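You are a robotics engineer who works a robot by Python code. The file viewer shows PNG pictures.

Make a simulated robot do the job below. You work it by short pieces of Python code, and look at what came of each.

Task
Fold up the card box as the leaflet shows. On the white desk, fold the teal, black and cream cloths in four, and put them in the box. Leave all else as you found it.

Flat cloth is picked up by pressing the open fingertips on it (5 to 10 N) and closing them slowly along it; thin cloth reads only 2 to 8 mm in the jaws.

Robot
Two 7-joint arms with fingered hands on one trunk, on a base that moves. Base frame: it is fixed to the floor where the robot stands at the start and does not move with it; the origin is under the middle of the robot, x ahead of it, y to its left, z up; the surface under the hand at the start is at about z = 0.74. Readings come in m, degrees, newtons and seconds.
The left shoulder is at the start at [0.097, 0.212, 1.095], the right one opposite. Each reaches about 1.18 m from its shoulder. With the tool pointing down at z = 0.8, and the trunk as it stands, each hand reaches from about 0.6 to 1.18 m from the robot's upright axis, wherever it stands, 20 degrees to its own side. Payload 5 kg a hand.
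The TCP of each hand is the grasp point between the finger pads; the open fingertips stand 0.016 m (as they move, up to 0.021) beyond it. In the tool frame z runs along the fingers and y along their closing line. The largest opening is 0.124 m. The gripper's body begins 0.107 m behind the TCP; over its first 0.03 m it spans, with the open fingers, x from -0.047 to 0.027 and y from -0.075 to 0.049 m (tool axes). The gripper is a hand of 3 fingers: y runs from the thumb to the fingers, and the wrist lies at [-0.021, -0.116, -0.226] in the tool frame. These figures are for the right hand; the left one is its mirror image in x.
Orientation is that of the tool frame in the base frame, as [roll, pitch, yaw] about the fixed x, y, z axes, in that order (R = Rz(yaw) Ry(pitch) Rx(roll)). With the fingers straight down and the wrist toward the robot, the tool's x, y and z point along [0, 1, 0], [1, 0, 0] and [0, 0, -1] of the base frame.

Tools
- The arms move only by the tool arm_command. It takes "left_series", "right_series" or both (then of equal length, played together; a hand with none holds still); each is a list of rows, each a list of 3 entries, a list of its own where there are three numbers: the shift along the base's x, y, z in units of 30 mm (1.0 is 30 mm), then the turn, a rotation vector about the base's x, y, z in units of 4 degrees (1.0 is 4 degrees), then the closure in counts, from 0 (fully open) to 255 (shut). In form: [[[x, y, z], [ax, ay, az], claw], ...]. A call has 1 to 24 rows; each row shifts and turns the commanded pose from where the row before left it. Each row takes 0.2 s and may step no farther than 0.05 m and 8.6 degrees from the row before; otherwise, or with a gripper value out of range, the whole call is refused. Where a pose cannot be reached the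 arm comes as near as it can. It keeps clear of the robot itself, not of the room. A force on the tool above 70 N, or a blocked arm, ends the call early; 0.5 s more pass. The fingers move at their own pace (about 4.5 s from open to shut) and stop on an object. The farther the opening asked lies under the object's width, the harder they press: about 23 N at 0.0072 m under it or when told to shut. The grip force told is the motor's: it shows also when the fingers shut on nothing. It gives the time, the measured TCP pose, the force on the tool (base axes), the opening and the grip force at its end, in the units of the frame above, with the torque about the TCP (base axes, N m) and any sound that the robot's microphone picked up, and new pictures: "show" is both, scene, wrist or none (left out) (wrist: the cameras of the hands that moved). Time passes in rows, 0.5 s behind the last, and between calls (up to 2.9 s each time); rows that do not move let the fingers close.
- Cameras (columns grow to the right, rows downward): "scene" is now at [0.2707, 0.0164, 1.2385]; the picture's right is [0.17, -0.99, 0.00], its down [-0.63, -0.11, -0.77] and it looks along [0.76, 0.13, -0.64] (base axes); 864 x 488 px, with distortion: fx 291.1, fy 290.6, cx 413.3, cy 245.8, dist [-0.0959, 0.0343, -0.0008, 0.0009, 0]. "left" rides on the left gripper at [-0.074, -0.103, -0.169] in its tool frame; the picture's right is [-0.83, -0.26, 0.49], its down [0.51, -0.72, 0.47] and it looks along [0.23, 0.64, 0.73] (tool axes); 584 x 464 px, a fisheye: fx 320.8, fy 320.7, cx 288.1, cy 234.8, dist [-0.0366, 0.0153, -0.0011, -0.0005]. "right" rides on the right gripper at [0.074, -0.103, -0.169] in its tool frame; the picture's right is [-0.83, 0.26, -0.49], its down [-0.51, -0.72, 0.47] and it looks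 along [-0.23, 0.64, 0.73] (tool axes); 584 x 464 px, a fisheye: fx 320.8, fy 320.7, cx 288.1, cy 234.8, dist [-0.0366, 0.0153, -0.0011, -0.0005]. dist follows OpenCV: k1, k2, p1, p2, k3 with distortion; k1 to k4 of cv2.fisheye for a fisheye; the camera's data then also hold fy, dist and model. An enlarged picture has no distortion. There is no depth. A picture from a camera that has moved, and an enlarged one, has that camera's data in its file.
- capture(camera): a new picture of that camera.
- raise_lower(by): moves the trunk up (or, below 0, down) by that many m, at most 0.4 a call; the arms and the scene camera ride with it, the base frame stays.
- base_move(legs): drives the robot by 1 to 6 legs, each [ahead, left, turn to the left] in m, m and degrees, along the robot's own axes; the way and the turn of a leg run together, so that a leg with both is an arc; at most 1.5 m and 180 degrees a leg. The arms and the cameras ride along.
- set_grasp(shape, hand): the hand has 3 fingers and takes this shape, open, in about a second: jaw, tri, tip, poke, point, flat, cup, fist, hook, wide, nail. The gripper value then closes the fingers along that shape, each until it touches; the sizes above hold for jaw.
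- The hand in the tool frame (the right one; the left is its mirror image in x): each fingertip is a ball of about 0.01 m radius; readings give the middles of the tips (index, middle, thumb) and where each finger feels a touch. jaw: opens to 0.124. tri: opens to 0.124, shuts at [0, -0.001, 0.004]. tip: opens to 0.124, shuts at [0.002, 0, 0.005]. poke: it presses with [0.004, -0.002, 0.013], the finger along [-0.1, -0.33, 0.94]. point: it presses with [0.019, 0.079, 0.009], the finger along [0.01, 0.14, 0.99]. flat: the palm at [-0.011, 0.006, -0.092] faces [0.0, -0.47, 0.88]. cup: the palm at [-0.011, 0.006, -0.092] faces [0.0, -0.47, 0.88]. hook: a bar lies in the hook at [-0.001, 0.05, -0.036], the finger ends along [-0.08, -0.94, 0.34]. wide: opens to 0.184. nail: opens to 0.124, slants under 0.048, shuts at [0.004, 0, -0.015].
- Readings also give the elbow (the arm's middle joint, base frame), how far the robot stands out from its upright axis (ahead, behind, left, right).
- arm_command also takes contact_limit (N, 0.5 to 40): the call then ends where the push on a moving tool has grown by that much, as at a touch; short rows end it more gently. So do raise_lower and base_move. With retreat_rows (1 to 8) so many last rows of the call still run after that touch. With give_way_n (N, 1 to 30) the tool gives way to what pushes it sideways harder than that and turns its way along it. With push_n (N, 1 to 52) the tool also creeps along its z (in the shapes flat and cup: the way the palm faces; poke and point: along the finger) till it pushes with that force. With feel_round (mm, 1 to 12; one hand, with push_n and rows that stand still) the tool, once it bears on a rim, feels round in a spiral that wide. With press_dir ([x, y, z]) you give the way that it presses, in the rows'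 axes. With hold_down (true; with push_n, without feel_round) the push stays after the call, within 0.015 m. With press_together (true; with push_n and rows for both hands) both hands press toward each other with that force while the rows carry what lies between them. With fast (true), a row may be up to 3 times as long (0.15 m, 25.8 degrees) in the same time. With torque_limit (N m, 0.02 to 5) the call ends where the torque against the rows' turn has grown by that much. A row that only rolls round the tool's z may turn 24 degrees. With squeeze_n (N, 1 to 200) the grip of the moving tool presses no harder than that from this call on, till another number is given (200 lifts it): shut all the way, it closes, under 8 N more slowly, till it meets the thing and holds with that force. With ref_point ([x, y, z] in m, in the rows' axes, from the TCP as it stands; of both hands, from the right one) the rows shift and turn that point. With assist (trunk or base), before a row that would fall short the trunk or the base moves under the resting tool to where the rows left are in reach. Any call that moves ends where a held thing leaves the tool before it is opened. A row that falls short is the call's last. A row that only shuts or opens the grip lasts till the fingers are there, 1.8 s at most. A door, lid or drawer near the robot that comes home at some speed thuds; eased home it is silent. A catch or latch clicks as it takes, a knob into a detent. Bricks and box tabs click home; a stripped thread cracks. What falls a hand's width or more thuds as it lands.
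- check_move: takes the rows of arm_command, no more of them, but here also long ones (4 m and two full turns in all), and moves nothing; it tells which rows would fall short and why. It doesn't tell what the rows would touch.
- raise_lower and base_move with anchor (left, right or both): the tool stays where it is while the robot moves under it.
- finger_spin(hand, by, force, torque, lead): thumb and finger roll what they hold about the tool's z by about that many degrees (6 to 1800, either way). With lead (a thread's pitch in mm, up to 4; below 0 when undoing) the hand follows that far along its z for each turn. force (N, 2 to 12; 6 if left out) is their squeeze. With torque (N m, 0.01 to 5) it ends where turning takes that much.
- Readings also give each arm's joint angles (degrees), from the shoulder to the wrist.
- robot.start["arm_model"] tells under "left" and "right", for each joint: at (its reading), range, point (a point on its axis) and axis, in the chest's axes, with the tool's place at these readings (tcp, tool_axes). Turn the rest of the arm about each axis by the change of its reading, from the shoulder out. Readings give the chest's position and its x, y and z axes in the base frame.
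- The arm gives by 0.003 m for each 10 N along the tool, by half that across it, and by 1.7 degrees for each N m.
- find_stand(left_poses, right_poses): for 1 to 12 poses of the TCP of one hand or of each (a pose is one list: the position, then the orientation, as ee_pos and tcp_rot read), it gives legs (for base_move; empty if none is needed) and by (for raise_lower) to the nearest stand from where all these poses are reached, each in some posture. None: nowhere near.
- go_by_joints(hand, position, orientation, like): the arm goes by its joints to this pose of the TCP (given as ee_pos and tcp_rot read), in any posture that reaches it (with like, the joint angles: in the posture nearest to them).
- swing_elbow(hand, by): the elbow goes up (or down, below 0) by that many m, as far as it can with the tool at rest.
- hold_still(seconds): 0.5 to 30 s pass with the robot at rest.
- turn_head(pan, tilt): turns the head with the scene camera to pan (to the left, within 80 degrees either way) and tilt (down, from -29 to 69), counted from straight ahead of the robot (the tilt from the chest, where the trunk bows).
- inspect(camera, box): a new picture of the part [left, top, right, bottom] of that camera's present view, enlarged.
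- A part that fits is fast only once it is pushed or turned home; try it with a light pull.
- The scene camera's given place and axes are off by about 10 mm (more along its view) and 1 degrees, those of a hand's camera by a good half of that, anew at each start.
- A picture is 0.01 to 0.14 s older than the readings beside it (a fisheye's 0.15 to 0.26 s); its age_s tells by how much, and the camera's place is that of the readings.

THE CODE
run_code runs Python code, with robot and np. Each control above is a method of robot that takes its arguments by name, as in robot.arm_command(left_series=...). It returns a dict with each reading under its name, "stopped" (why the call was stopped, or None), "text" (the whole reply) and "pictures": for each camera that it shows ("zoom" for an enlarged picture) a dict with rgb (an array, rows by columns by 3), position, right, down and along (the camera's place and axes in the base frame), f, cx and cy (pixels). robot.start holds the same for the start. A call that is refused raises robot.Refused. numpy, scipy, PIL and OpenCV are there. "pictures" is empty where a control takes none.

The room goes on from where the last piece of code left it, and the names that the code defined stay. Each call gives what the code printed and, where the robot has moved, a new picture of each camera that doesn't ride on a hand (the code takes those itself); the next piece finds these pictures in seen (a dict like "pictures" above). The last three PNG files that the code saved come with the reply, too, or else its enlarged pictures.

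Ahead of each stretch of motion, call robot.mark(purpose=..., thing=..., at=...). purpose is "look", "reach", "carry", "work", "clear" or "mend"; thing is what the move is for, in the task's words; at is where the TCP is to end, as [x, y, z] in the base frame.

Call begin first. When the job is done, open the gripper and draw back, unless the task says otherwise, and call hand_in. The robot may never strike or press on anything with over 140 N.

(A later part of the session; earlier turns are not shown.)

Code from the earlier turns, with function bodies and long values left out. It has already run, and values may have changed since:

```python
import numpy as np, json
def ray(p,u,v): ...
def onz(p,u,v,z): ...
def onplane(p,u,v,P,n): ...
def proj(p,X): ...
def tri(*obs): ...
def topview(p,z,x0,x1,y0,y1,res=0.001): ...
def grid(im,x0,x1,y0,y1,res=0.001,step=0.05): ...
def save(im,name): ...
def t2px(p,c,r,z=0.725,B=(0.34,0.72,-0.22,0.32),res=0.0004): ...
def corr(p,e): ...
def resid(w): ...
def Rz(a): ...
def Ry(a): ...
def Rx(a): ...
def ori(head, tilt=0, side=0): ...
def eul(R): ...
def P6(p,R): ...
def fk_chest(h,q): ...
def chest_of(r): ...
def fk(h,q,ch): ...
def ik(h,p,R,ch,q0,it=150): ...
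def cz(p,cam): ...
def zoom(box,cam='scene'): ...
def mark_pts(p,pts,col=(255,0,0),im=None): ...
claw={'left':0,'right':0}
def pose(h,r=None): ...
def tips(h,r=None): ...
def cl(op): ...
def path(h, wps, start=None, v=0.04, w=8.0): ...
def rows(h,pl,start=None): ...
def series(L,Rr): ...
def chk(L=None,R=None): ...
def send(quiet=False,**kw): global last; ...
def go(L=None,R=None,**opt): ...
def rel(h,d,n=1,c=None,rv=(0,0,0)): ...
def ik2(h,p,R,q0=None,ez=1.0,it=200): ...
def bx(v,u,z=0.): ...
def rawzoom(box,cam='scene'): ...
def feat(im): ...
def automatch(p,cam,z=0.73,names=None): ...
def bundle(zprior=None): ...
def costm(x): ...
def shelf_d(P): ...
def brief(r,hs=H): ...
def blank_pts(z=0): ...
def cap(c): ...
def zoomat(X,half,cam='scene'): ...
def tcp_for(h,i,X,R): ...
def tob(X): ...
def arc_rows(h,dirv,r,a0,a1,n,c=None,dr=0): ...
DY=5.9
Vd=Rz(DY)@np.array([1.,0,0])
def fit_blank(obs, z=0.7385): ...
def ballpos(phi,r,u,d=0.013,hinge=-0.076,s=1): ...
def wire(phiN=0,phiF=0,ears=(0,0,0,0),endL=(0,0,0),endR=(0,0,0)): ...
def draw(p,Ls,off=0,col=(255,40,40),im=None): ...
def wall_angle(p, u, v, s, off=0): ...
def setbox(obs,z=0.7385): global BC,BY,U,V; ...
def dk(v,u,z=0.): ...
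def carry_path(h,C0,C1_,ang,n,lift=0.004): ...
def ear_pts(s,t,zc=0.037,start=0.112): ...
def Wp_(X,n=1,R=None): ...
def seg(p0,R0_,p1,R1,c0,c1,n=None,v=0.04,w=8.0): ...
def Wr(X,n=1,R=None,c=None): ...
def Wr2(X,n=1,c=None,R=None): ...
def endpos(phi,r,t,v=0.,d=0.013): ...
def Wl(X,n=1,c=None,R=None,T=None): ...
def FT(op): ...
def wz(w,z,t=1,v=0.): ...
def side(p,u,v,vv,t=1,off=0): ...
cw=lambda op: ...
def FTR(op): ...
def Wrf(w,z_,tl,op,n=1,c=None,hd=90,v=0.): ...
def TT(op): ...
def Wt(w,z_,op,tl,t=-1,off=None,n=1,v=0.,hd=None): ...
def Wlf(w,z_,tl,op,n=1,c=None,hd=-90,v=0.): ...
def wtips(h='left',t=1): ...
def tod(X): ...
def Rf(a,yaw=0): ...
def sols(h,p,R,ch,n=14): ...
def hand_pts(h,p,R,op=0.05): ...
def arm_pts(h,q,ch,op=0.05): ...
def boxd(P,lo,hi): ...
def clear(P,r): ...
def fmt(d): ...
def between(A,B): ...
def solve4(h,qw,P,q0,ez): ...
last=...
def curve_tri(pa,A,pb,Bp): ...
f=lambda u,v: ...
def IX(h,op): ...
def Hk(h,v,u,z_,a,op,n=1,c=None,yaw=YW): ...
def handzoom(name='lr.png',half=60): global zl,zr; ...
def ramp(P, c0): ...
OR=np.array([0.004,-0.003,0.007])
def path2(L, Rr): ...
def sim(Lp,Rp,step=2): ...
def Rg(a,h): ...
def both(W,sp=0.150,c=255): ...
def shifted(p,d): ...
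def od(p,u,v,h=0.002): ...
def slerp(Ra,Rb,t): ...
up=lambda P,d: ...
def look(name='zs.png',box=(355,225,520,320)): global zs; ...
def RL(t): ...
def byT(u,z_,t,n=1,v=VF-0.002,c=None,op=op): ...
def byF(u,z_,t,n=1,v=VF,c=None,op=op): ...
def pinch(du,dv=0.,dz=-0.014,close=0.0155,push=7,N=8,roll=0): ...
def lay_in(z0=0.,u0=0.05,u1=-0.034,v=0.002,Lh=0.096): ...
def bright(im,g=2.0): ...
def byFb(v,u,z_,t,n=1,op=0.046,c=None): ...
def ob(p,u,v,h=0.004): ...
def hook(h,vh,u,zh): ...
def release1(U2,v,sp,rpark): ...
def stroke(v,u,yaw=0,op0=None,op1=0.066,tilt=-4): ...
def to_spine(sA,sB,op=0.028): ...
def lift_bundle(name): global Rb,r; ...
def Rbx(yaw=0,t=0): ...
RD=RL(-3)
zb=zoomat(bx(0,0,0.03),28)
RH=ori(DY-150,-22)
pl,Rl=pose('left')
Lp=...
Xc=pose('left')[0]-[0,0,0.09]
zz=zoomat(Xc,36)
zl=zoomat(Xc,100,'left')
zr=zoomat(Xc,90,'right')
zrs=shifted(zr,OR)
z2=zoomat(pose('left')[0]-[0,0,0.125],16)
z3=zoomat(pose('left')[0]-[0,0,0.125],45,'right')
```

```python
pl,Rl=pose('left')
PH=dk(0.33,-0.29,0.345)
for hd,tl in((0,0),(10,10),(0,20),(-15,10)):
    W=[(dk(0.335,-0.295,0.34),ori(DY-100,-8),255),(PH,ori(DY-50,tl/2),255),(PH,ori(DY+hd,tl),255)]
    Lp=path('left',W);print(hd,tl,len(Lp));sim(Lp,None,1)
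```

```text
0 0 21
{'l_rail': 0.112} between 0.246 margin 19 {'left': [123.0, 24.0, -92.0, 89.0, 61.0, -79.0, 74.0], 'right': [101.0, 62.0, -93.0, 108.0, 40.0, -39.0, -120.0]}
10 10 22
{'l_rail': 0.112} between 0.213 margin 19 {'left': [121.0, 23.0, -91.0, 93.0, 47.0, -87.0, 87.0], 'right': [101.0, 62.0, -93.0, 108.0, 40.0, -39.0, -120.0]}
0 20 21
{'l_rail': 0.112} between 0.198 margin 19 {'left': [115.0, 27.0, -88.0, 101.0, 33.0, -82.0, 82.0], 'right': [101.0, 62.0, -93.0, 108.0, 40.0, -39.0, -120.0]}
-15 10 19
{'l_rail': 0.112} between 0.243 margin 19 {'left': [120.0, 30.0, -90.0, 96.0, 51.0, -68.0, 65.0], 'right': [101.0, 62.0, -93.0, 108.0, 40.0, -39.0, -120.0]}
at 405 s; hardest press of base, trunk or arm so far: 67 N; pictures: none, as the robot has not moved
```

```python
PH=dk(0.36,-0.29,0.345)
Lp=path('left',[(dk(0.35,-0.295,0.34),ori(DY-100,-8),255),(PH,ori(DY-50,0),255),(PH,ori(DY,0),255)])
Rp=path('right',[(dk(0.25,-0.50,0.21)+OR,Rg(10,'right'),cl(0.05),9),(dk(0.25,-0.345,0.245)+OR,Rf(36,14),cl(0.05),len(Lp)-9)])
sim(Lp,Rp);chk(Lp,Rp)
robot.mark(purpose='mend',thing='black cloth: take its top corner',at=list(Rp[-1][0]))
r=go(Lp,Rp)
Xc=pose('left')[0]-[0,0,0.09]
zz=zoomat(Xc,30);save(bright(zz['rgb'],1.9),'b.png')
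zl=zoomat(Xc,100,'left');zr=zoomat(Xc,90,'right');save(bright(np.hstack([zl['rgb'],zr['rgb']]),1.9),'a.png')
```

```text
{'l_rail': 0.092, 'r_orange': 0.084, 'r_shelf': 0.09} between 0.121 margin 19 {'left': [128.0, 22.0, -100.0, 83.0, 66.0, -72.0, 73.0], 'right': [74.0, 46.0, -76.0, 114.0, -38.0, -46.0, -84.0]}
21 rows: every row is in reach
left fingertips at the last pose, as now bent (base frame): [[0.698, 0.054, 1.075], [0.693, 0.078, 1.076], [0.68, 0.061, 1.077]]
right fingertips at the last pose, as now bent (base frame): [[0.618, -0.008, 0.963], [0.61, 0.014, 0.963], [0.575, -0.015, 1.02]]
t 410.7 stopped: None
left [0.6923, 0.062, 1.0813] [-179.9, -0.1, 96.0] F [0.0, 0.1, -0.1] op 0.0 g 14.9 elb [0.3151, 0.423, 1.375] q [134.8, 20.7, -109.5, 83.2, 72.4, -66.3, 74.9]
right [0.5922, -0.0097, 0.9882] [-53.9, 0.1, -70.3] F [-0.1, -0.4, -0.4] op 0.0496 g 0.0 elb [0.1421, -0.46, 1.0112] q [74.3, 46.4, -76.9, 113.8, -37.6, -46.1, -83.2]
at 411 s; hardest press of base, trunk or arm so far: 67 N; pictures: scene, b.png, a.png
```

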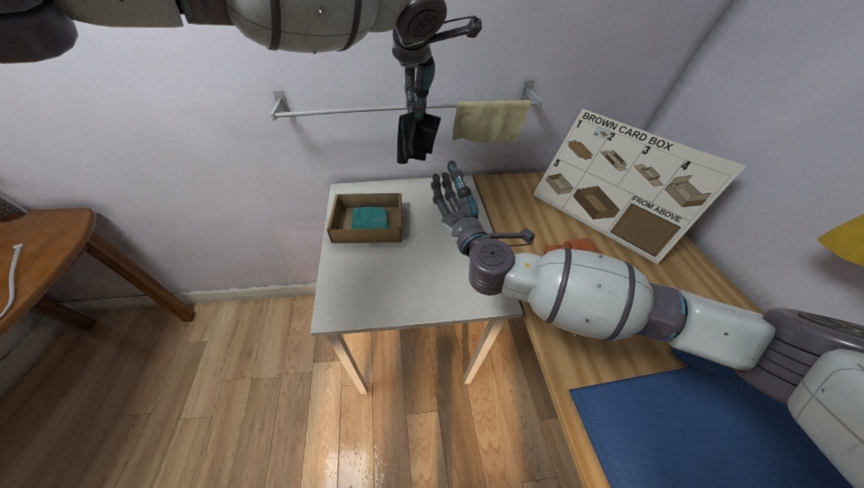

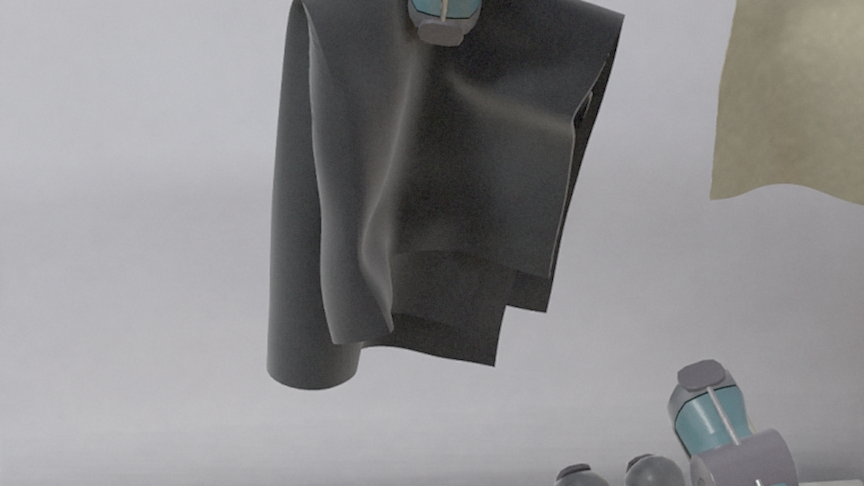

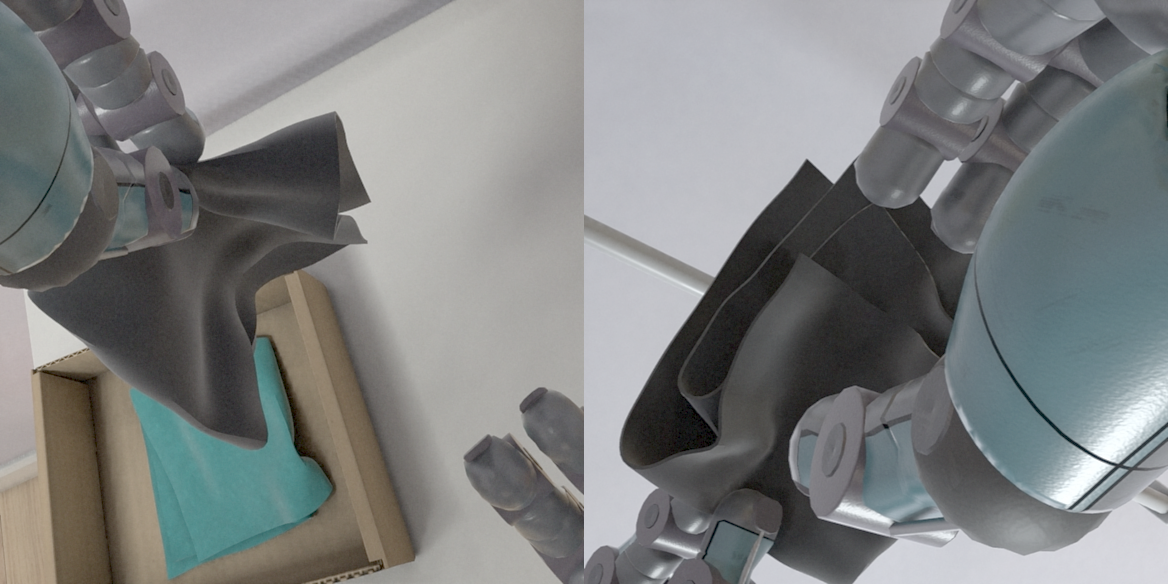

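```python
zrs=shifted(zr,OR)
for n,o in(('L4',((zz,550,278),(zrs,219,254))),('L4 +left',((zz,550,278),(zl,368,242))),('L4 l+r',((zrs,219,254),(zl,368,242))),('L1',((zz,546,312),(zrs,223,159))),('L2',((zz,495,366),(zrs,272,160)))):
    X,e=tri(*o);print(n,tod(X).round(4),e)
curve_tri(zz,[(520,270),(490,259),(450,250)],zrs,[(219,254),(260,285),(305,315),(355,358)])
for vv in(0.345,0.355,0.365): print(vv,[tod(onplane(zr,u,v,dk(vv,0),Vd)).round(4)[1:] for u,v in((219,254),(270,292),(284,206))])
```

```text
L4 [ 0.3422 -0.3235  0.2538] [0.0012, 0.0012]
L4 +left [ 0.3442 -0.3244  0.2537] [0.0002, 0.0002]
L4 l+r [ 0.3439 -0.323   0.2531] [0.0012, 0.0012]
L1 [ 0.3674 -0.3274  0.2261] [0.0007, 0.0007]
L2 [ 0.3592 -0.3118  0.2152] [0.0031, 0.0031]
   (520, 270) [225. 258.] [ 0.3495 -0.3158  0.2539] [0.0002, 0.0002]
   (490, 259) [240. 270.] [ 0.354  -0.3064  0.2555] [0.0, 0.0]
   (450, 250) [260. 285.] [ 0.3578 -0.2939  0.2572] [0.0, 0.0]
0.345 [array([-0.3264,  0.2599]), array([-0.3024,  0.2631]), array([-0.3145,  0.2359])]
0.355 [array([-0.3211,  0.2608]), array([-0.2963,  0.2641]), array([-0.3088,  0.2359])]
0.365 [array([-0.3158,  0.2617]), array([-0.2901,  0.2651]), array([-0.3031,  0.2359])]
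at 411 s; hardest press of base, trunk or arm so far: 67 N; pictures: none, as the robot has not moved
```

```python
op=last['right_opening'];c=claw['right'];uR=-0.3135
Rr=[Hk('right',0.32,uR,0.242,38,op,2,c=c,yaw=4),Hk('right',0.377,uR,0.243,40,op,4,c=c,yaw=2),Hk('right',0.376,uR,0.260,40,op,2,c=c,yaw=2)]
Rp=path('right',Rr);sim(None,Rp)
r=go(None,Rp)
zz=zoomat(Xc,30);save(bright(zz['rgb'],1.9),'b.png')
zl=zoomat(Xc,80,'left');zr=zoomat(pose('right')[0],75,'right');save(bright(np.hstack([zl['rgb'],zr['rgb']]),1.9),'a.png')
```

```text
{'r_box': 0.111, 'r_rail': 0.091, 'r_orange': 0.11} between 0.013 margin 33 {'left': [135.0, 21.0, -110.0, 83.0, 72.0, -66.0, 75.0], 'right': [78.0, 31.0, -74.0, 99.0, -37.0, -56.0, -88.0]}
t 413.2 stopped: None
right [0.683, 0.0451, 1.0198] [-50.2, -0.2, -82.2] F [-0.1, -0.2, -0.3] op 0.0496 g 0.1 elb [0.218, -0.3529, 0.9911] q [78.8, 30.8, -75.4, 99.3, -36.3, -56.9, -87.2]
at 413 s; hardest press of base, trunk or arm so far: 67 N; pictures: scene, b.png, a.png
```

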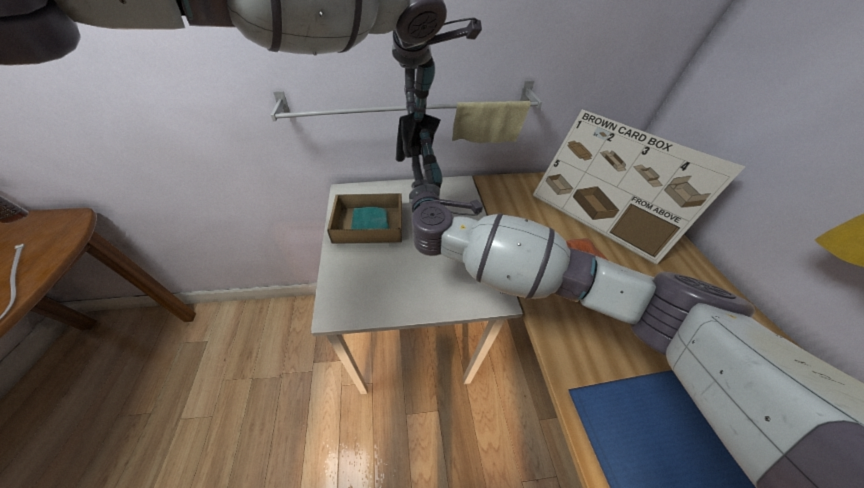

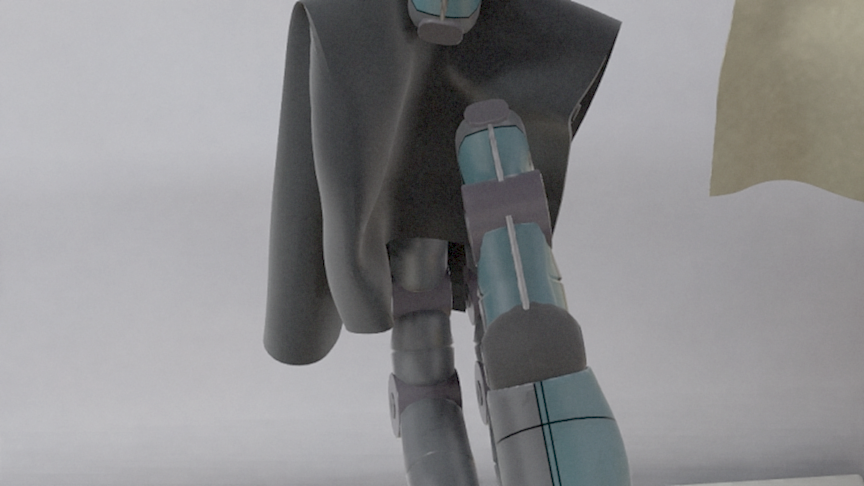

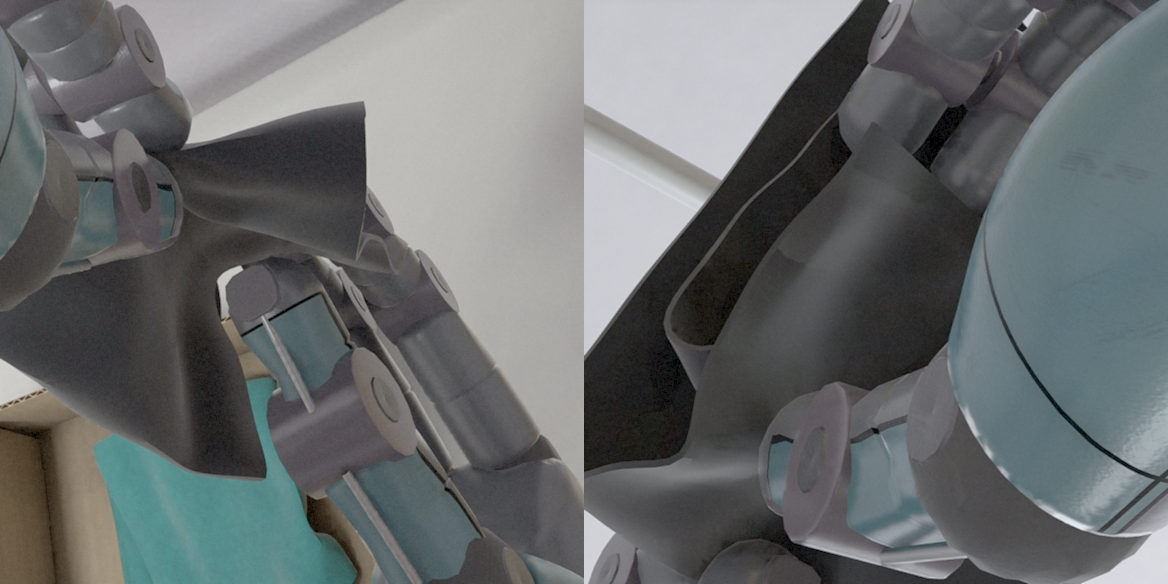

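```python
vh=0.357;zh=0.261;u_=uR+0.006
W=[Hk('right',vh+0.006,u_,zh+0.003,40,op,2,c=c,yaw=2),Hk('right',vh-0.004,u_,zh+0.008,40,0.031,3,yaw=2),Hk('right',vh-0.010,u_,zh+0.0105,40,0.016,3,yaw=2),Hk('right',vh-0.012,u_,zh+0.0115,40,0.002,3,c=255,yaw=2),Hk('right',vh-0.012,u_,zh+0.0115,40,0.002,3,c=255,yaw=2)]
Rp=ramp(path('right',W),c);sim(None,Rp)
r=go(None,Rp,squeeze_n=15)
zz=zoomat(Xc,30);save(bright(zz['rgb'],1.9),'b.png')
zl=zoomat(Xc,80,'left');zr=zoomat(pose('right')[0],65,'right');save(bright(np.hstack([zl['rgb'],zr['rgb']]),1.9),'a.png')
```

```text
{'r_box': 0.118, 'r_rail': 0.098, 'r_orange': 0.116} between 0.011 margin 42 {'left': [134.0, 21.0, -110.0, 83.0, 72.0, -66.0, 75.0], 'right': [77.0, 31.0, -75.0, 101.0, -38.0, -58.0, -88.0]}
t 416.7 stopped: None
right [0.6669, 0.0494, 1.0141] [-49.7, 0.2, -82.1] F [-0.2, -0.3, -0.2] op 0.0 g 15.0 elb [0.2121, -0.3529, 0.9831] q [77.4, 30.8, -75.4, 100.9, -38.1, -58.2, -86.8]
   left_mean force : [0.17, -0.11, 0.04]
   right_mean force : [-0.2, -0.21, -0.33]
at 417 s; hardest press of base, trunk or arm so far: 67 N; pictures: scene, b.png, a.png
```

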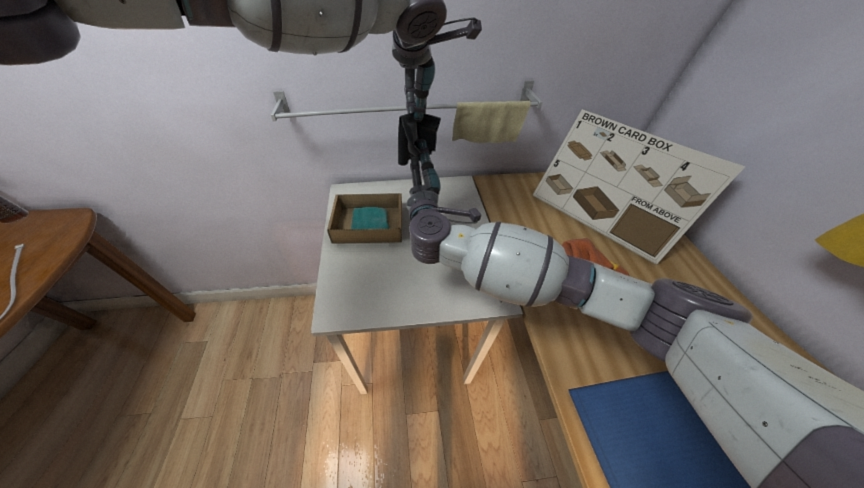

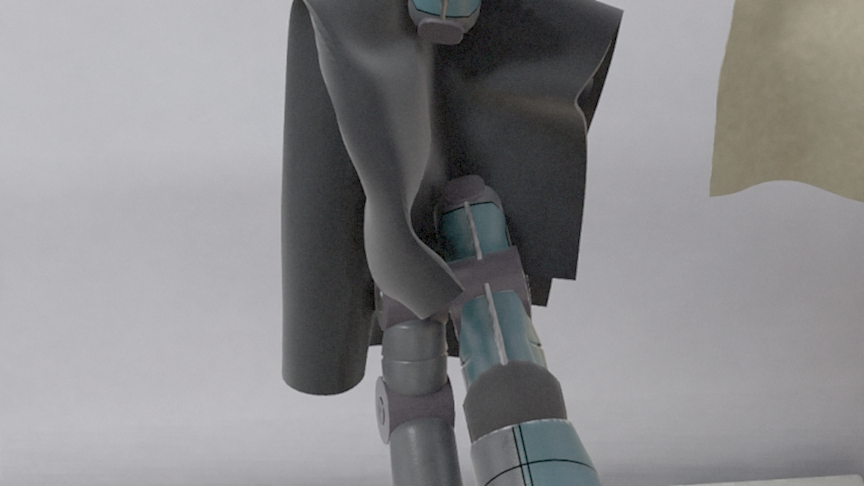

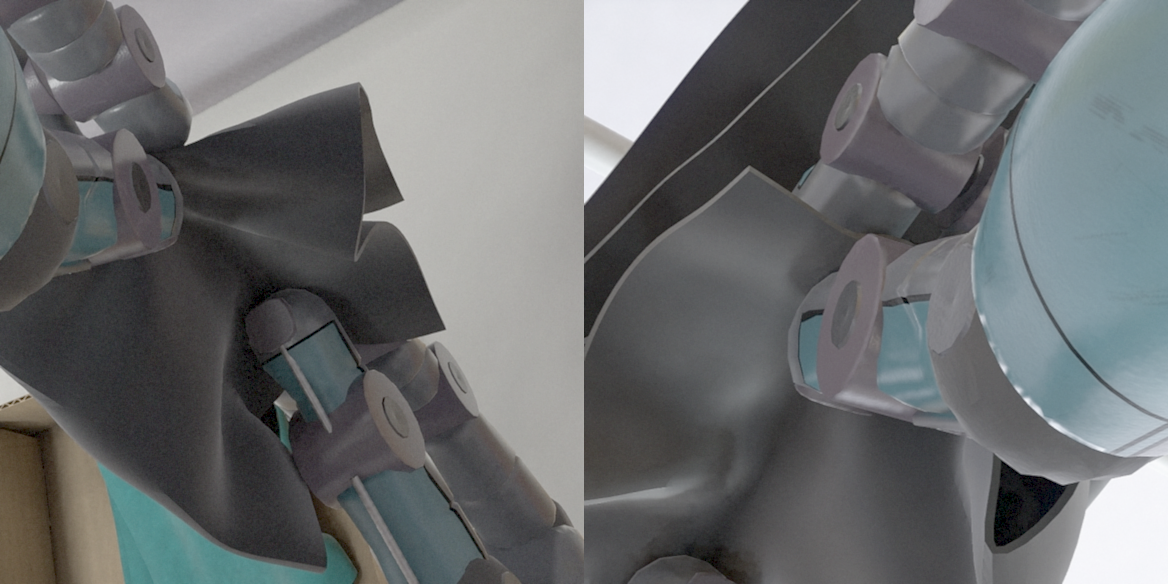

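```python
def Rhs(az,pitch=0):
    # left hand sideways: tool z horizontal at azimuth az (from the desk's v), tool x up
    z=Rz(DY+az)@np.array([np.cos(np.radians(pitch)),0,np.sin(np.radians(pitch))]);y=Rz(DY+az)@np.array([0,-1.,0]);return np.stack([np.cross(y,z),y,z],1)
pl,Rl=pose('left');pr,Rr_=pose('right')
RW=Rhs(-45,-10);co=cl(0.05)
Lp=path('left',[(pl+[0,0,0.004],Rl,cl(0.025),4),(dk(0.36,-0.25,0.38),ori(DY-12,0),co,2),(dk(0.33,-0.14,0.37),ori(DY-55,5),co,6),(dk(0.22,-0.10,0.29),slerp(ori(DY-55,5),RW,0.55),co,8),(dk(0.18,-0.15,0.22),RW,co,7)])
RU=Rz(25)@Rg(-50,'right')
Rp=path('right',[(pr,Rr_,255,6),(dk(0.31,-0.33,0.30)+OR,slerp(Rr_,RU,0.25),255,5),(dk(0.27,-0.35,0.39)+OR,RU,255,12)])
sim(Lp,Rp,1);chk(Lp,Rp)
```

```text
{'l_rail': 0.082, 'r_box': 0.118, 'r_orange': 0.115} between 0.034 margin 15 {'left': [54.0, 54.0, -39.0, 110.0, 130.0, -40.0, -156.0], 'right': [121.0, 34.0, -80.0, 87.0, 99.0, -96.0, -156.0]}
27 rows: every row is in reach
left fingertips at the last pose, as now bent (base frame): [[0.498, 0.176, 0.947], [0.502, 0.175, 0.97], [0.509, 0.189, 0.957]]
right fingertips at the last pose, as now bent (base frame): [[0.614, -0.018, 1.123], [0.606, 0.004, 1.131], [0.621, -0.005, 1.137]]
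at 417 s; hardest press of base, trunk or arm so far: 67 N; pictures: scene
```

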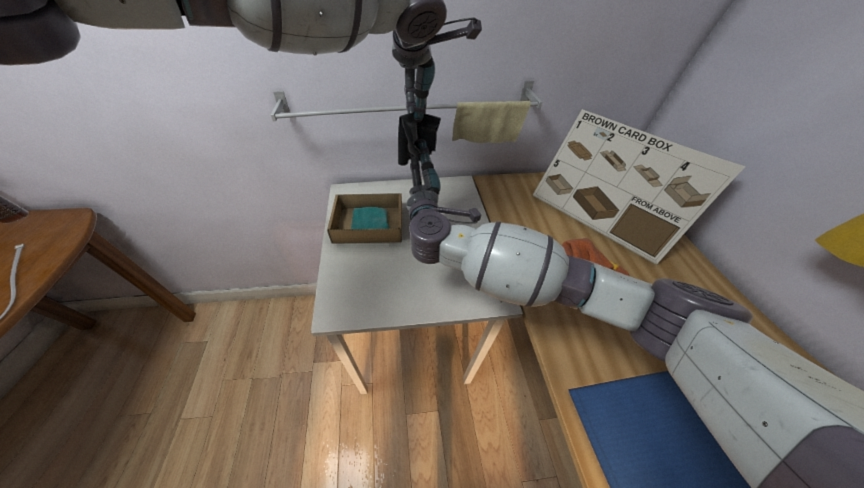

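```python
RU=Rz(20)@Rg(-32,'right')
Rp=path('right',[(pr,Rr_,255,6),(dk(0.31,-0.33,0.30)+OR,slerp(Rr_,RU,0.25),255,5),(dk(0.27,-0.35,0.39)+OR,RU,255,12)])
for az in(0,-15,-30):
    RW=Rhs(az,-15)
    Lp=path('left',[(pl+[0,0,0.004],Rl,cl(0.025),4),(dk(0.36,-0.25,0.38),ori(DY-12,0),co,2),(dk(0.33,-0.14,0.37),ori(DY-55,5),co,6),(dk(0.22,-0.12,0.29),slerp(ori(DY-55,5),RW,0.55),co,6),(dk(0.17,-0.19,0.22),RW,co,6)])
    print(az,len(Lp));sim(Lp,Rp,1)
```

```text
0 24
{'l_rail': 0.082, 'r_box': 0.118, 'r_orange': 0.115} between 0.034 margin 13 {'left': [89.0, 55.0, -90.0, 131.0, -17.0, -45.0, 7.0], 'right': [117.0, 42.0, -78.0, 101.0, 88.0, -80.0, -147.0]}
-15 24
{'l_rail': 0.082, 'r_box': 0.118, 'r_orange': 0.115} between 0.034 margin 17 {'left': [81.0, 59.0, -79.0, 127.0, -6.0, -21.0, -8.0], 'right': [117.0, 42.0, -78.0, 101.0, 88.0, -80.0, -147.0]}
-30 25
{'l_rail': 0.082, 'r_box': 0.118, 'r_orange': 0.115} between 0.034 margin 22 {'left': [95.0, 62.0, -93.0, 121.0, 43.0, 2.0, -55.0], 'right': [117.0, 42.0, -78.0, 101.0, 88.0, -80.0, -147.0]}
at 417 s; hardest press of base, trunk or arm so far: 67 N; pictures: none, as the robot has not moved
```

```python
RW=Rhs(0,-15)
Lp=path('left',[(pl+[0,0,0.004],Rl,cl(0.025),4),(dk(0.36,-0.25,0.38),ori(DY-12,0),co,2),(dk(0.33,-0.14,0.37),ori(DY-55,5),co,6),(dk(0.24,-0.12,0.29),slerp(ori(DY-55,5),RW,0.55),co,6),(dk(0.19,-0.19,0.22),RW,co,6)])
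RU=Rz(20)@Rg(-25,'right')
Rp=path('right',[(pr,Rr_,255,6),(dk(0.32,-0.33,0.30)+OR,slerp(Rr_,RU,0.25),255,5),(dk(0.31,-0.34,0.39)+OR,RU,255,12)])
sim(Lp,Rp,1)
robot.mark(purpose='mend',thing='black cloth: hang it open from one corner',at=list(Rp[-1][0]))
r=go(Lp,Rp)
Xc=pose('right')[0]-[0,0,0.15]
zz=zoomat(Xc,62);save(bright(zz['rgb'],1.7),'b.png')
l=cap('left');r_=cap('right');save(bright(np.hstack([l['rgb'],r_['rgb']]),1.5),'a.png')
```

```text
{'l_rail': 0.082, 'r_box': 0.118, 'r_orange': 0.115} between 0.034 margin 16 {'left': [88.0, 54.0, -89.0, 128.0, -16.0, -43.0, 6.0], 'right': [117.0, 41.0, -80.0, 99.0, 84.0, -72.0, -149.0]}
t 423.5 stopped: None
left [0.5116, 0.1434, 0.9562] [-179.6, -75.2, 5.3] F [-0.2, -1.2, 0.2] op 0.0487 g 0.0 elb [0.1689, 0.6499, 1.1441] q [98.8, 53.6, -100.5, 128.2, -19.7, -45.0, 14.7]
right [0.6518, 0.0036, 1.1338] [-115.0, 7.3, -60.6] F [-0.2, -0.5, -0.4] op 0.0 g 15.5 elb [0.2591, -0.4239, 1.2458] q [115.5, 40.8, -77.7, 98.9, 83.3, -73.7, -149.2]
at 424 s; hardest press of base, trunk or arm so far: 67 N; pictures: scene, b.png, a.png
```

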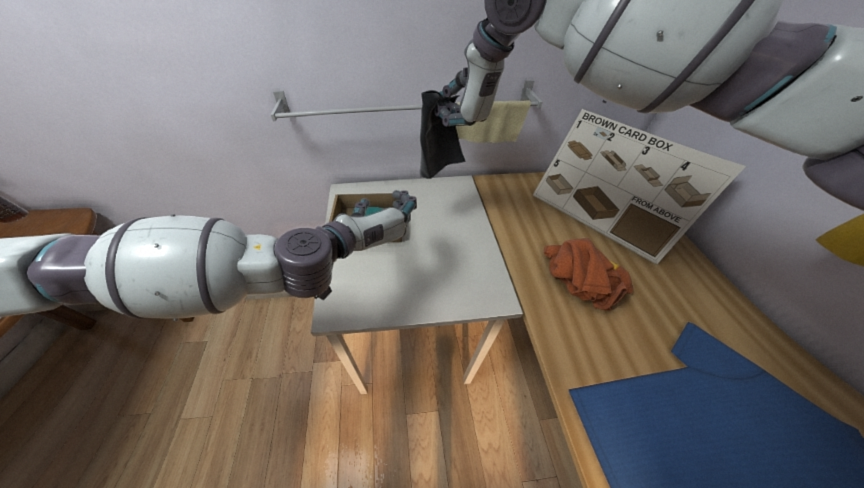

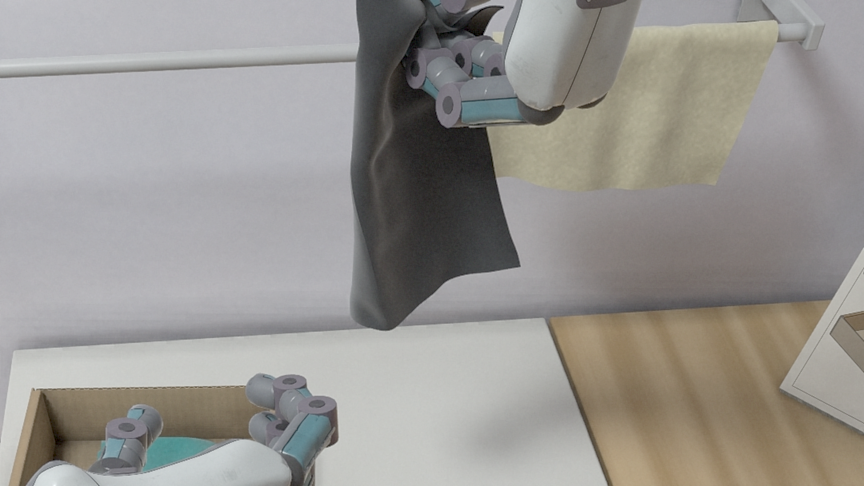

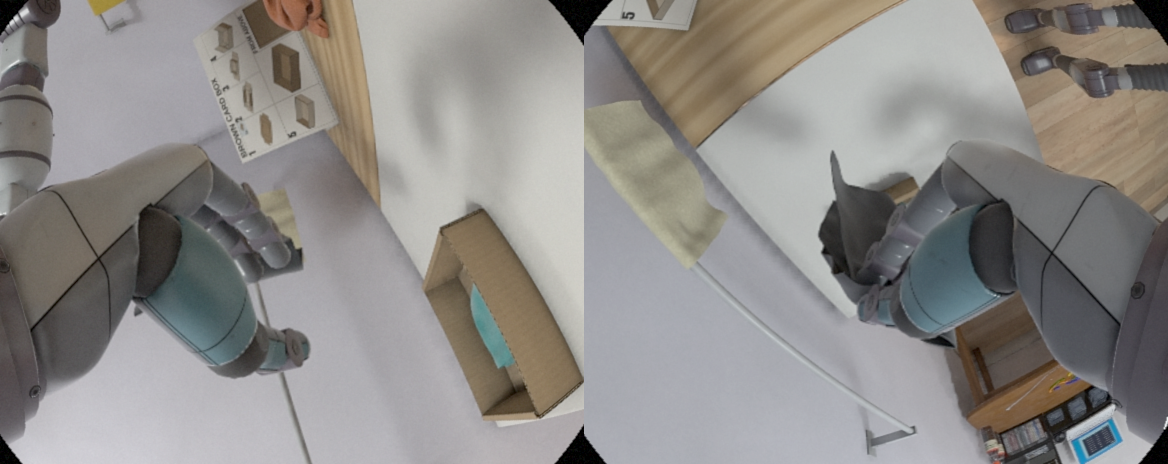

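```python
zz=zoom([380,70,520,190]);save(bright(zz['rgb'],1.8),'b.png')
zr=zoom([210,130,400,370],'right');save(bright(zr['rgb'],1.9),'a.png')
```

```text
at 424 s; hardest press of base, trunk or arm so far: 67 N; pictures: b.png, a.png
```

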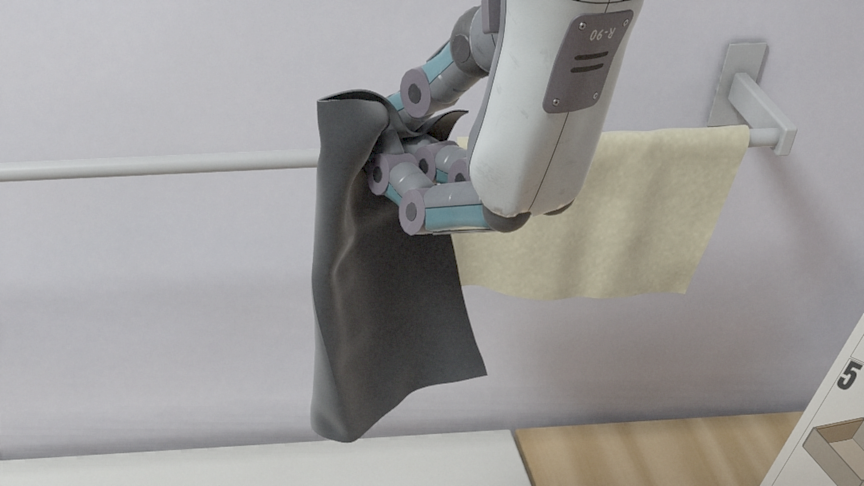

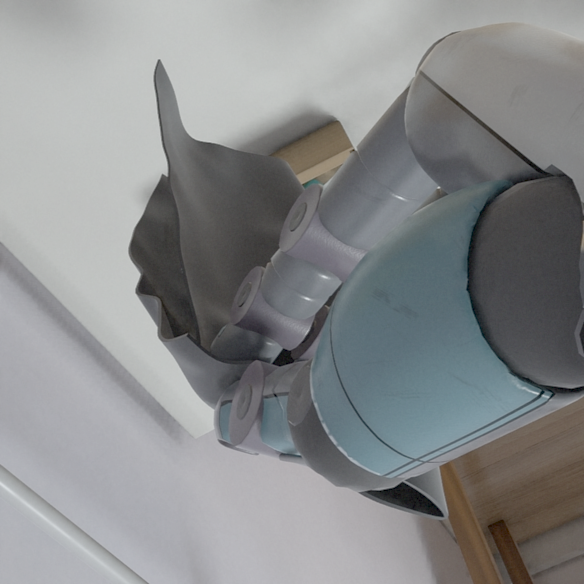

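```python
zz=zoom([415,80,470,125]);save(bright(zz['rgb'],2.0),'b.png')
zr=zoom([240,240,380,370],'right');save(bright(zr['rgb'],2.2),'a.png')
zl=zoom([110,170,330,350],'left');save(bright(zl['rgb'],1.8),'c.png')
print(last['right_fingertips'])
```

```text
[[0.0086, 0.0085, 0.0056], [-0.0151, 0.0025, 0.0045], [-0.0004, -0.0102, 0.0046]]
at 424 s; hardest press of base, trunk or arm so far: 67 N; pictures: b.png, a.png, c.png
```

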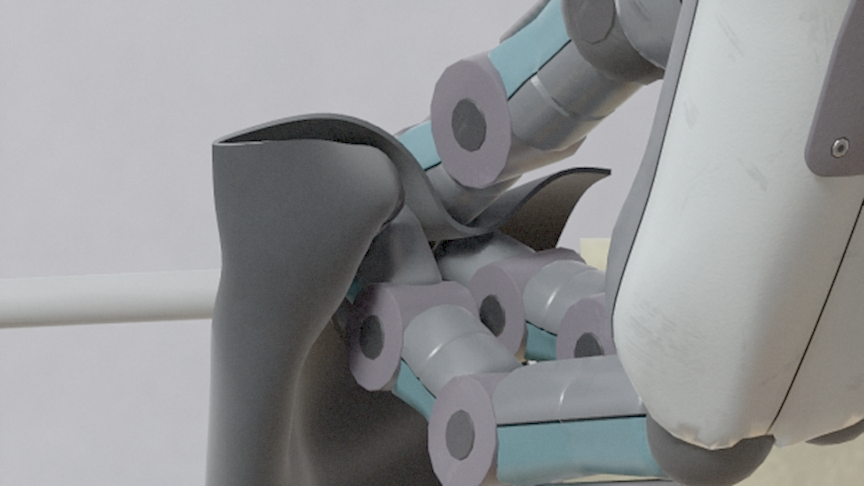

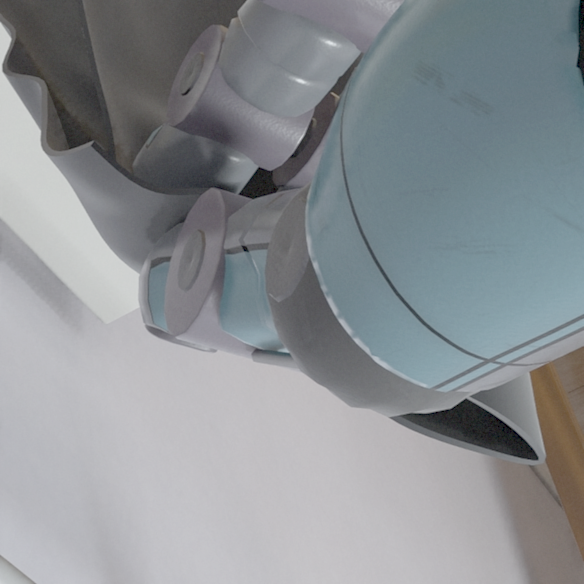

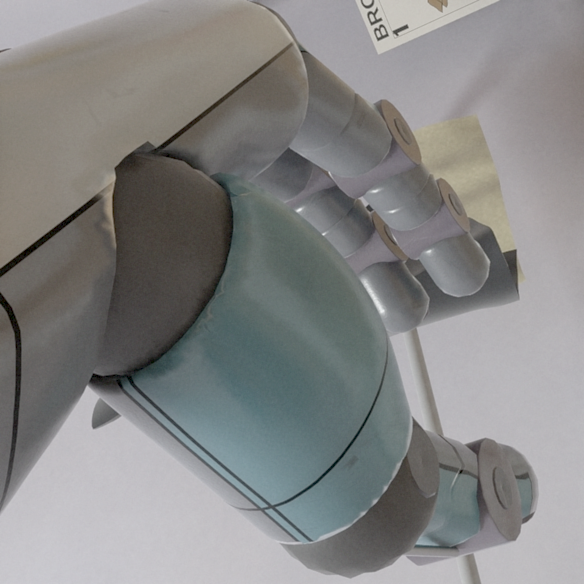

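```python
pr,Rr_=pose('right')
RU=Rg(-72,'right')
Rp=path('right',[(dk(0.27,-0.36,0.37)+OR,RU,255,7)])
sim(None,Rp,1);chk(None,Rp)
```

```text
{} between 0.179 margin 6 {'left': [99.0, 54.0, -100.0, 128.0, -20.0, -45.0, 15.0], 'right': [122.0, 25.0, -84.0, 69.0, 111.0, -108.0, -135.0]}
7 rows: every row is in reach
right fingertips at the last pose, as now bent (base frame): [[0.608, -0.028, 1.104], [0.612, -0.005, 1.11], [0.624, -0.019, 1.113]]
at 424 s; hardest press of base, trunk or arm so far: 67 N; pictures: scene
```

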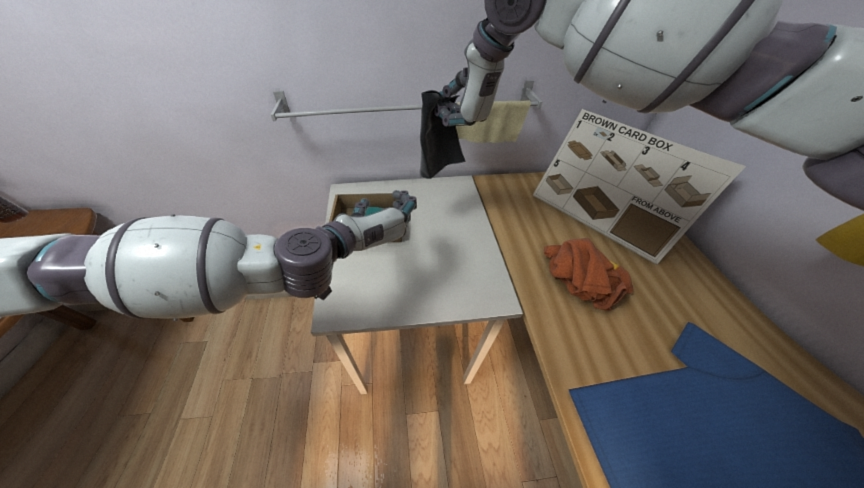

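```python
RU=Rg(-62,'right')
Rp=path('right',[(dk(0.27,-0.37,0.39)+OR,RU,255,6)])
robot.mark(purpose='mend',thing='black cloth: shake it open',at=list(Rp[-1][0]))
r=go(None,Rp)
r=send(right_series=rel('right',[0,0,-0.07],1)+rel('right',[0,0,0.07],1)+rel('right',[0,0,0],2),fast=True)
zz=zoom([380,60,540,220]);save(bright(zz['rgb'],1.8),'b.png')
zr=zoom([190,130,400,370],'right');save(bright(zr['rgb'],1.9),'a.png')
```

```text
t 426.1 stopped: None
right [0.6152, -0.0296, 1.1321] [-152.0, 7.9, -85.8] F [-0.5, -0.2, -0.2] op 0.0 g 15.2 elb [0.3039, -0.3468, 1.2929] q [122.6, 30.0, -81.7, 78.5, 105.0, -102.6, -133.0]
t 428.1 stopped: None
right [0.6152, -0.0299, 1.1324] [-152.0, 7.9, -85.8] F [-0.5, -0.3, -0.1] op 0.0 g 15.4 elb [0.303, -0.3471, 1.292] q [121.9, 30.0, -81.3, 78.5, 104.5, -102.7, -133.0]
   left_mean force : [-0.05, -1.38, 0.18]
   right_mean force : [-0.6, -0.47, 0.18]
at 428 s; hardest press of base, trunk or arm so far: 67 N; pictures: scene, b.png, a.png
```

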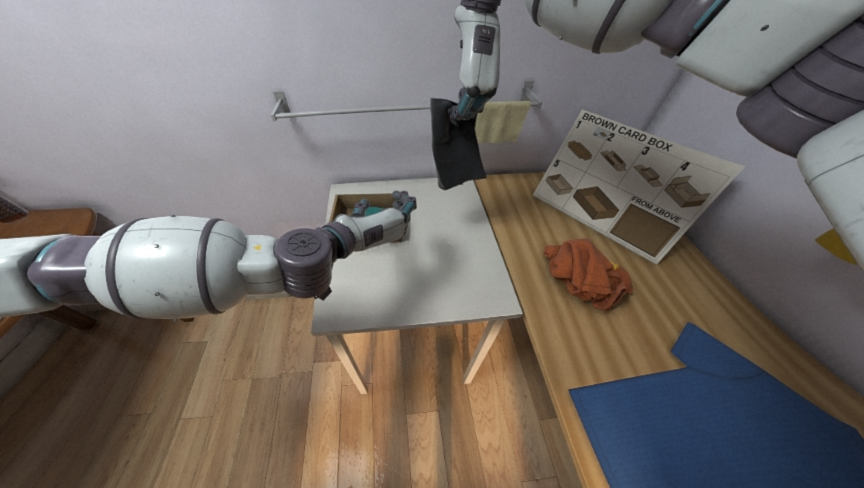

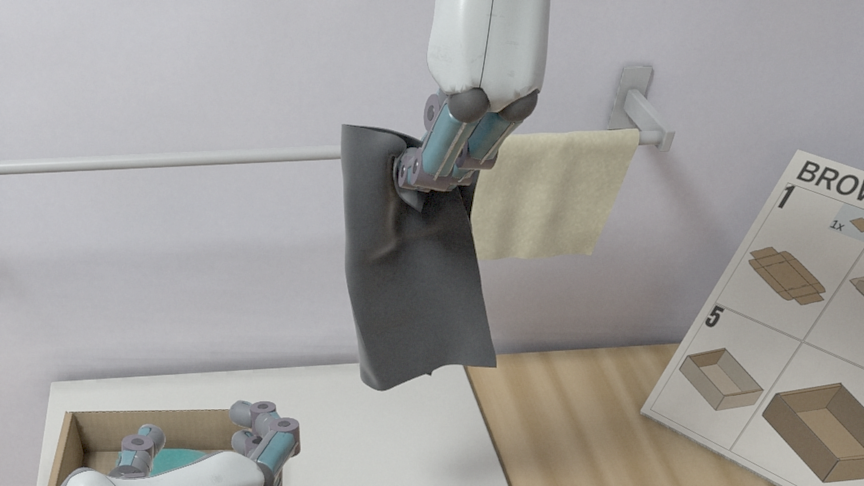

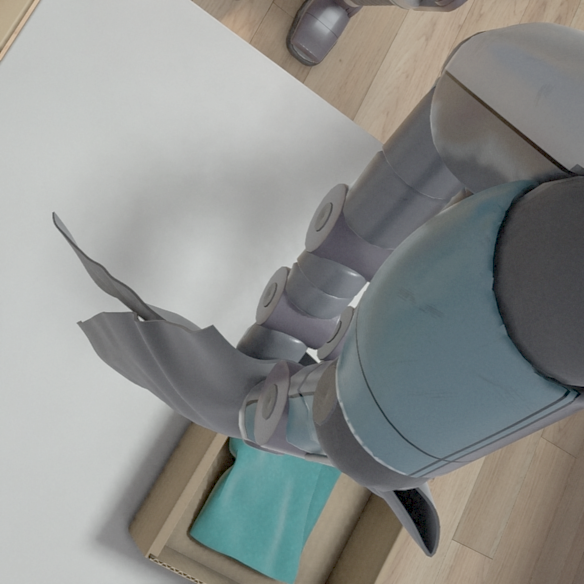

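```python
RU=ori(DY+95,-10)
Rp=path('right',[(dk(0.34,-0.25,0.40)+OR,RU,255)])
sim(None,Rp,1)
robot.mark(purpose='mend',thing='black cloth: offer a corner to the left hand',at=list(Rp[-1][0]))
r=go(None,Rp)
Xc=pose('right')[0]-[0,0,0.15]
zz=zoomat(Xc,45);save(bright(zz['rgb'],1.8),'b.png')
zl=zoomat(Xc-[0,0,0.04],90,'left');zr=zoomat(Xc,90,'right');save(bright(np.hstack([zl['rgb'],zr['rgb']]),1.9),'a.png')
```

```text
{} between 0.189 margin 13 {'left': [99.0, 54.0, -100.0, 128.0, -20.0, -45.0, 15.0], 'right': [123.0, 13.0, -82.0, 51.0, 112.0, -88.0, -61.0]}
t 431.6 stopped: None
right [0.672, 0.0974, 1.144] [-170.1, 0.0, -168.8] F [-0.2, -0.2, -0.1] op 0.0 g 14.7 elb [0.3448, -0.2119, 1.3021] q [123.3, 13.2, -82.4, 51.1, 113.2, -88.1, -61.0]
at 432 s; hardest press of base, trunk or arm so far: 67 N; pictures: scene, b.png, a.png
```

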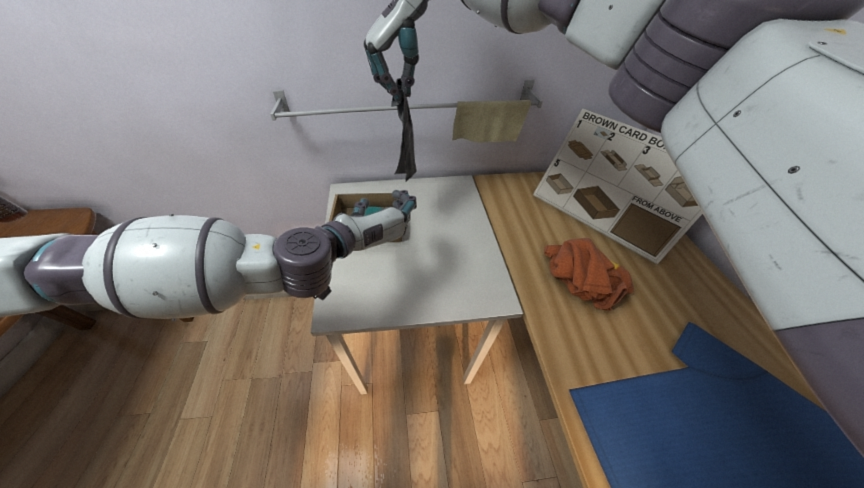

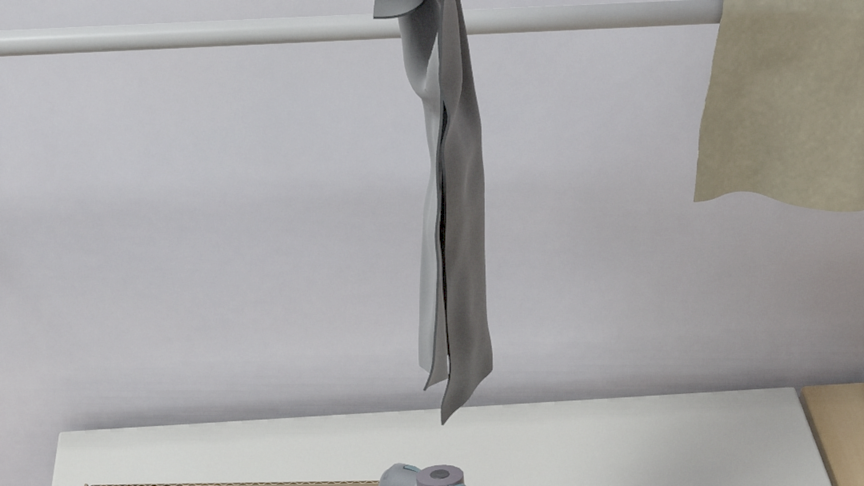

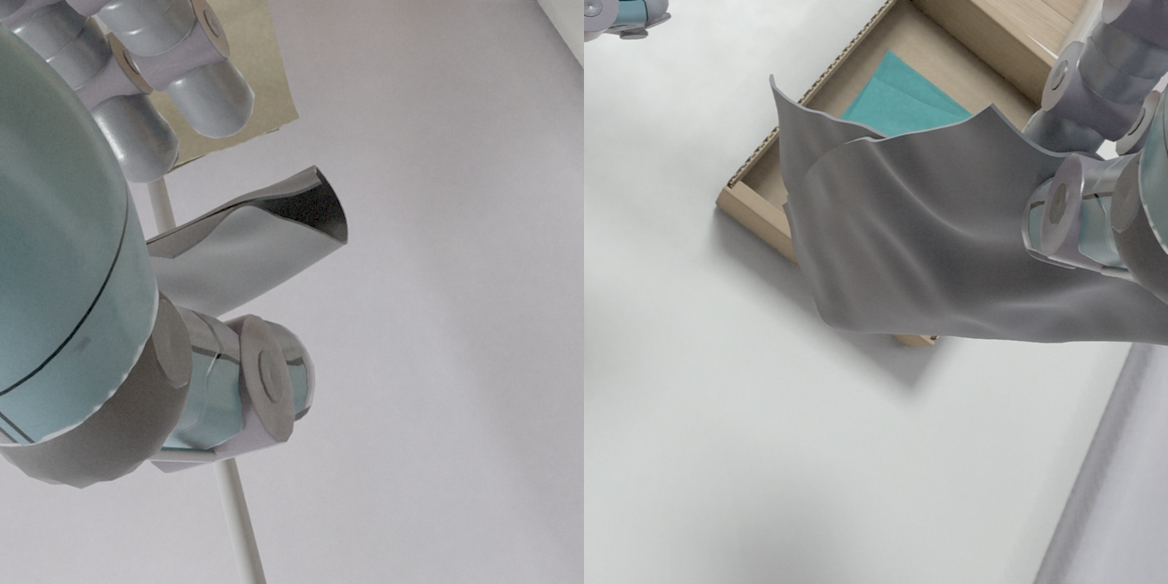

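```python
zrs=shifted(zr,OR)
for n,o in(('L2 s+l',((zz,425,390),(zl,250,203))),('L2 s+r',((zz,425,390),(zrs,188,75))),('L2 l+r',((zl,250,203),(zrs,188,75))),('L1 s+l',((zz,442,425),(zl,316,166))),('L1 s+r',((zz,442,425),(zrs,203,203))),('L1 l+r',((zl,316,166),(zrs,203,203)))):
    X,e=tri(*o);print(n,tod(X).round(4),e)
print('L2 hem');curve_tri(zz,[(432,370),(438,340),(437,300),(436,250)],zrs,[(188,75),(200,92),(225,108),(270,120),(300,137)])
print('L2 bottom');curve_tri(zl,[(270,212),(300,225),(330,238)],zrs,[(188,75),(194,120),(200,170),(205,200)])
print('L1 hem');curve_tri(zz,[(449,380),(448,340),(446,300)],zrs,[(203,203),(215,175),(240,150),(275,138),(330,132)])
```

```text
L2 s+l [ 0.2846 -0.2441  0.2202] [0.0042, 0.0042]
L2 s+r [ 0.2549 -0.231   0.2496] [0.0092, 0.0092]
L2 l+r [ 0.2512 -0.2188  0.2165] [0.0085, 0.0085]
L1 s+l [ 0.2911 -0.2522  0.1938] [0.0047, 0.0047]
L1 s+r [ 0.293  -0.2486  0.1965] [0.0002, 0.0002]
L1 l+r [ 0.2908 -0.2516  0.1922] [0.0046, 0.0046]
L2 hem
   (432, 370) [200.  92.] [ 0.2628 -0.2351  0.2541] [0.0088, 0.0088]
   (438, 340) [198.  90.] [ 0.2624 -0.2388  0.2694] [0.0081, 0.0081]
   (437, 300) [199.  91.] [ 0.2642 -0.2416  0.2869] [0.0053, 0.0053]
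   (436, 250) [199.  91.] [ 0.2657 -0.245   0.3083] [0.002, 0.002]
L2 bottom
   (270, 212) [200. 172.] [ 0.2839 -0.2417  0.2123] [0.0, 0.0]
   (300, 225) [196. 134.] [ 0.2729 -0.2268  0.2032] [0.0001, 0.0001]
   (330, 238) [191. 101.] [ 0.2623 -0.213   0.1951] [0.0001, 0.0001]
L1 hem
   (449, 380) [205. 199.] [ 0.2915 -0.2526  0.2235] [0.0001, 0.0001]
   (448, 340) [210. 187.] [ 0.2895 -0.2526  0.2469] [0.0001, 0.0001]
   (446, 300) [217. 173.] [ 0.2878 -0.2521  0.269 ] [0.0002, 0.0002]
at 432 s; hardest press of base, trunk or arm so far: 67 N; pictures: none, as the robot has not moved
```

```python
Xb=dk(0.29,-0.245,0.215)
z2=zoomat(Xb,20);save(bright(z2['rgb'],2.0),'b.png')
z3=zoomat(Xb,42,'left');z4=zoomat(Xb,45,'right');save(bright(np.hstack([z3['rgb'],z4['rgb']]),2.0),'a.png')
print(tod(z3['position']),tod(z4['position']),tod(z2['position']))
```

```text
[ 0.0023 -0.0794  0.1894] [ 0.2792 -0.3346  0.5948] [-0.3011 -0.2155  0.6513]
at 433 s; hardest press of base, trunk or arm so far: 67 N; pictures: b.png, a.png
```

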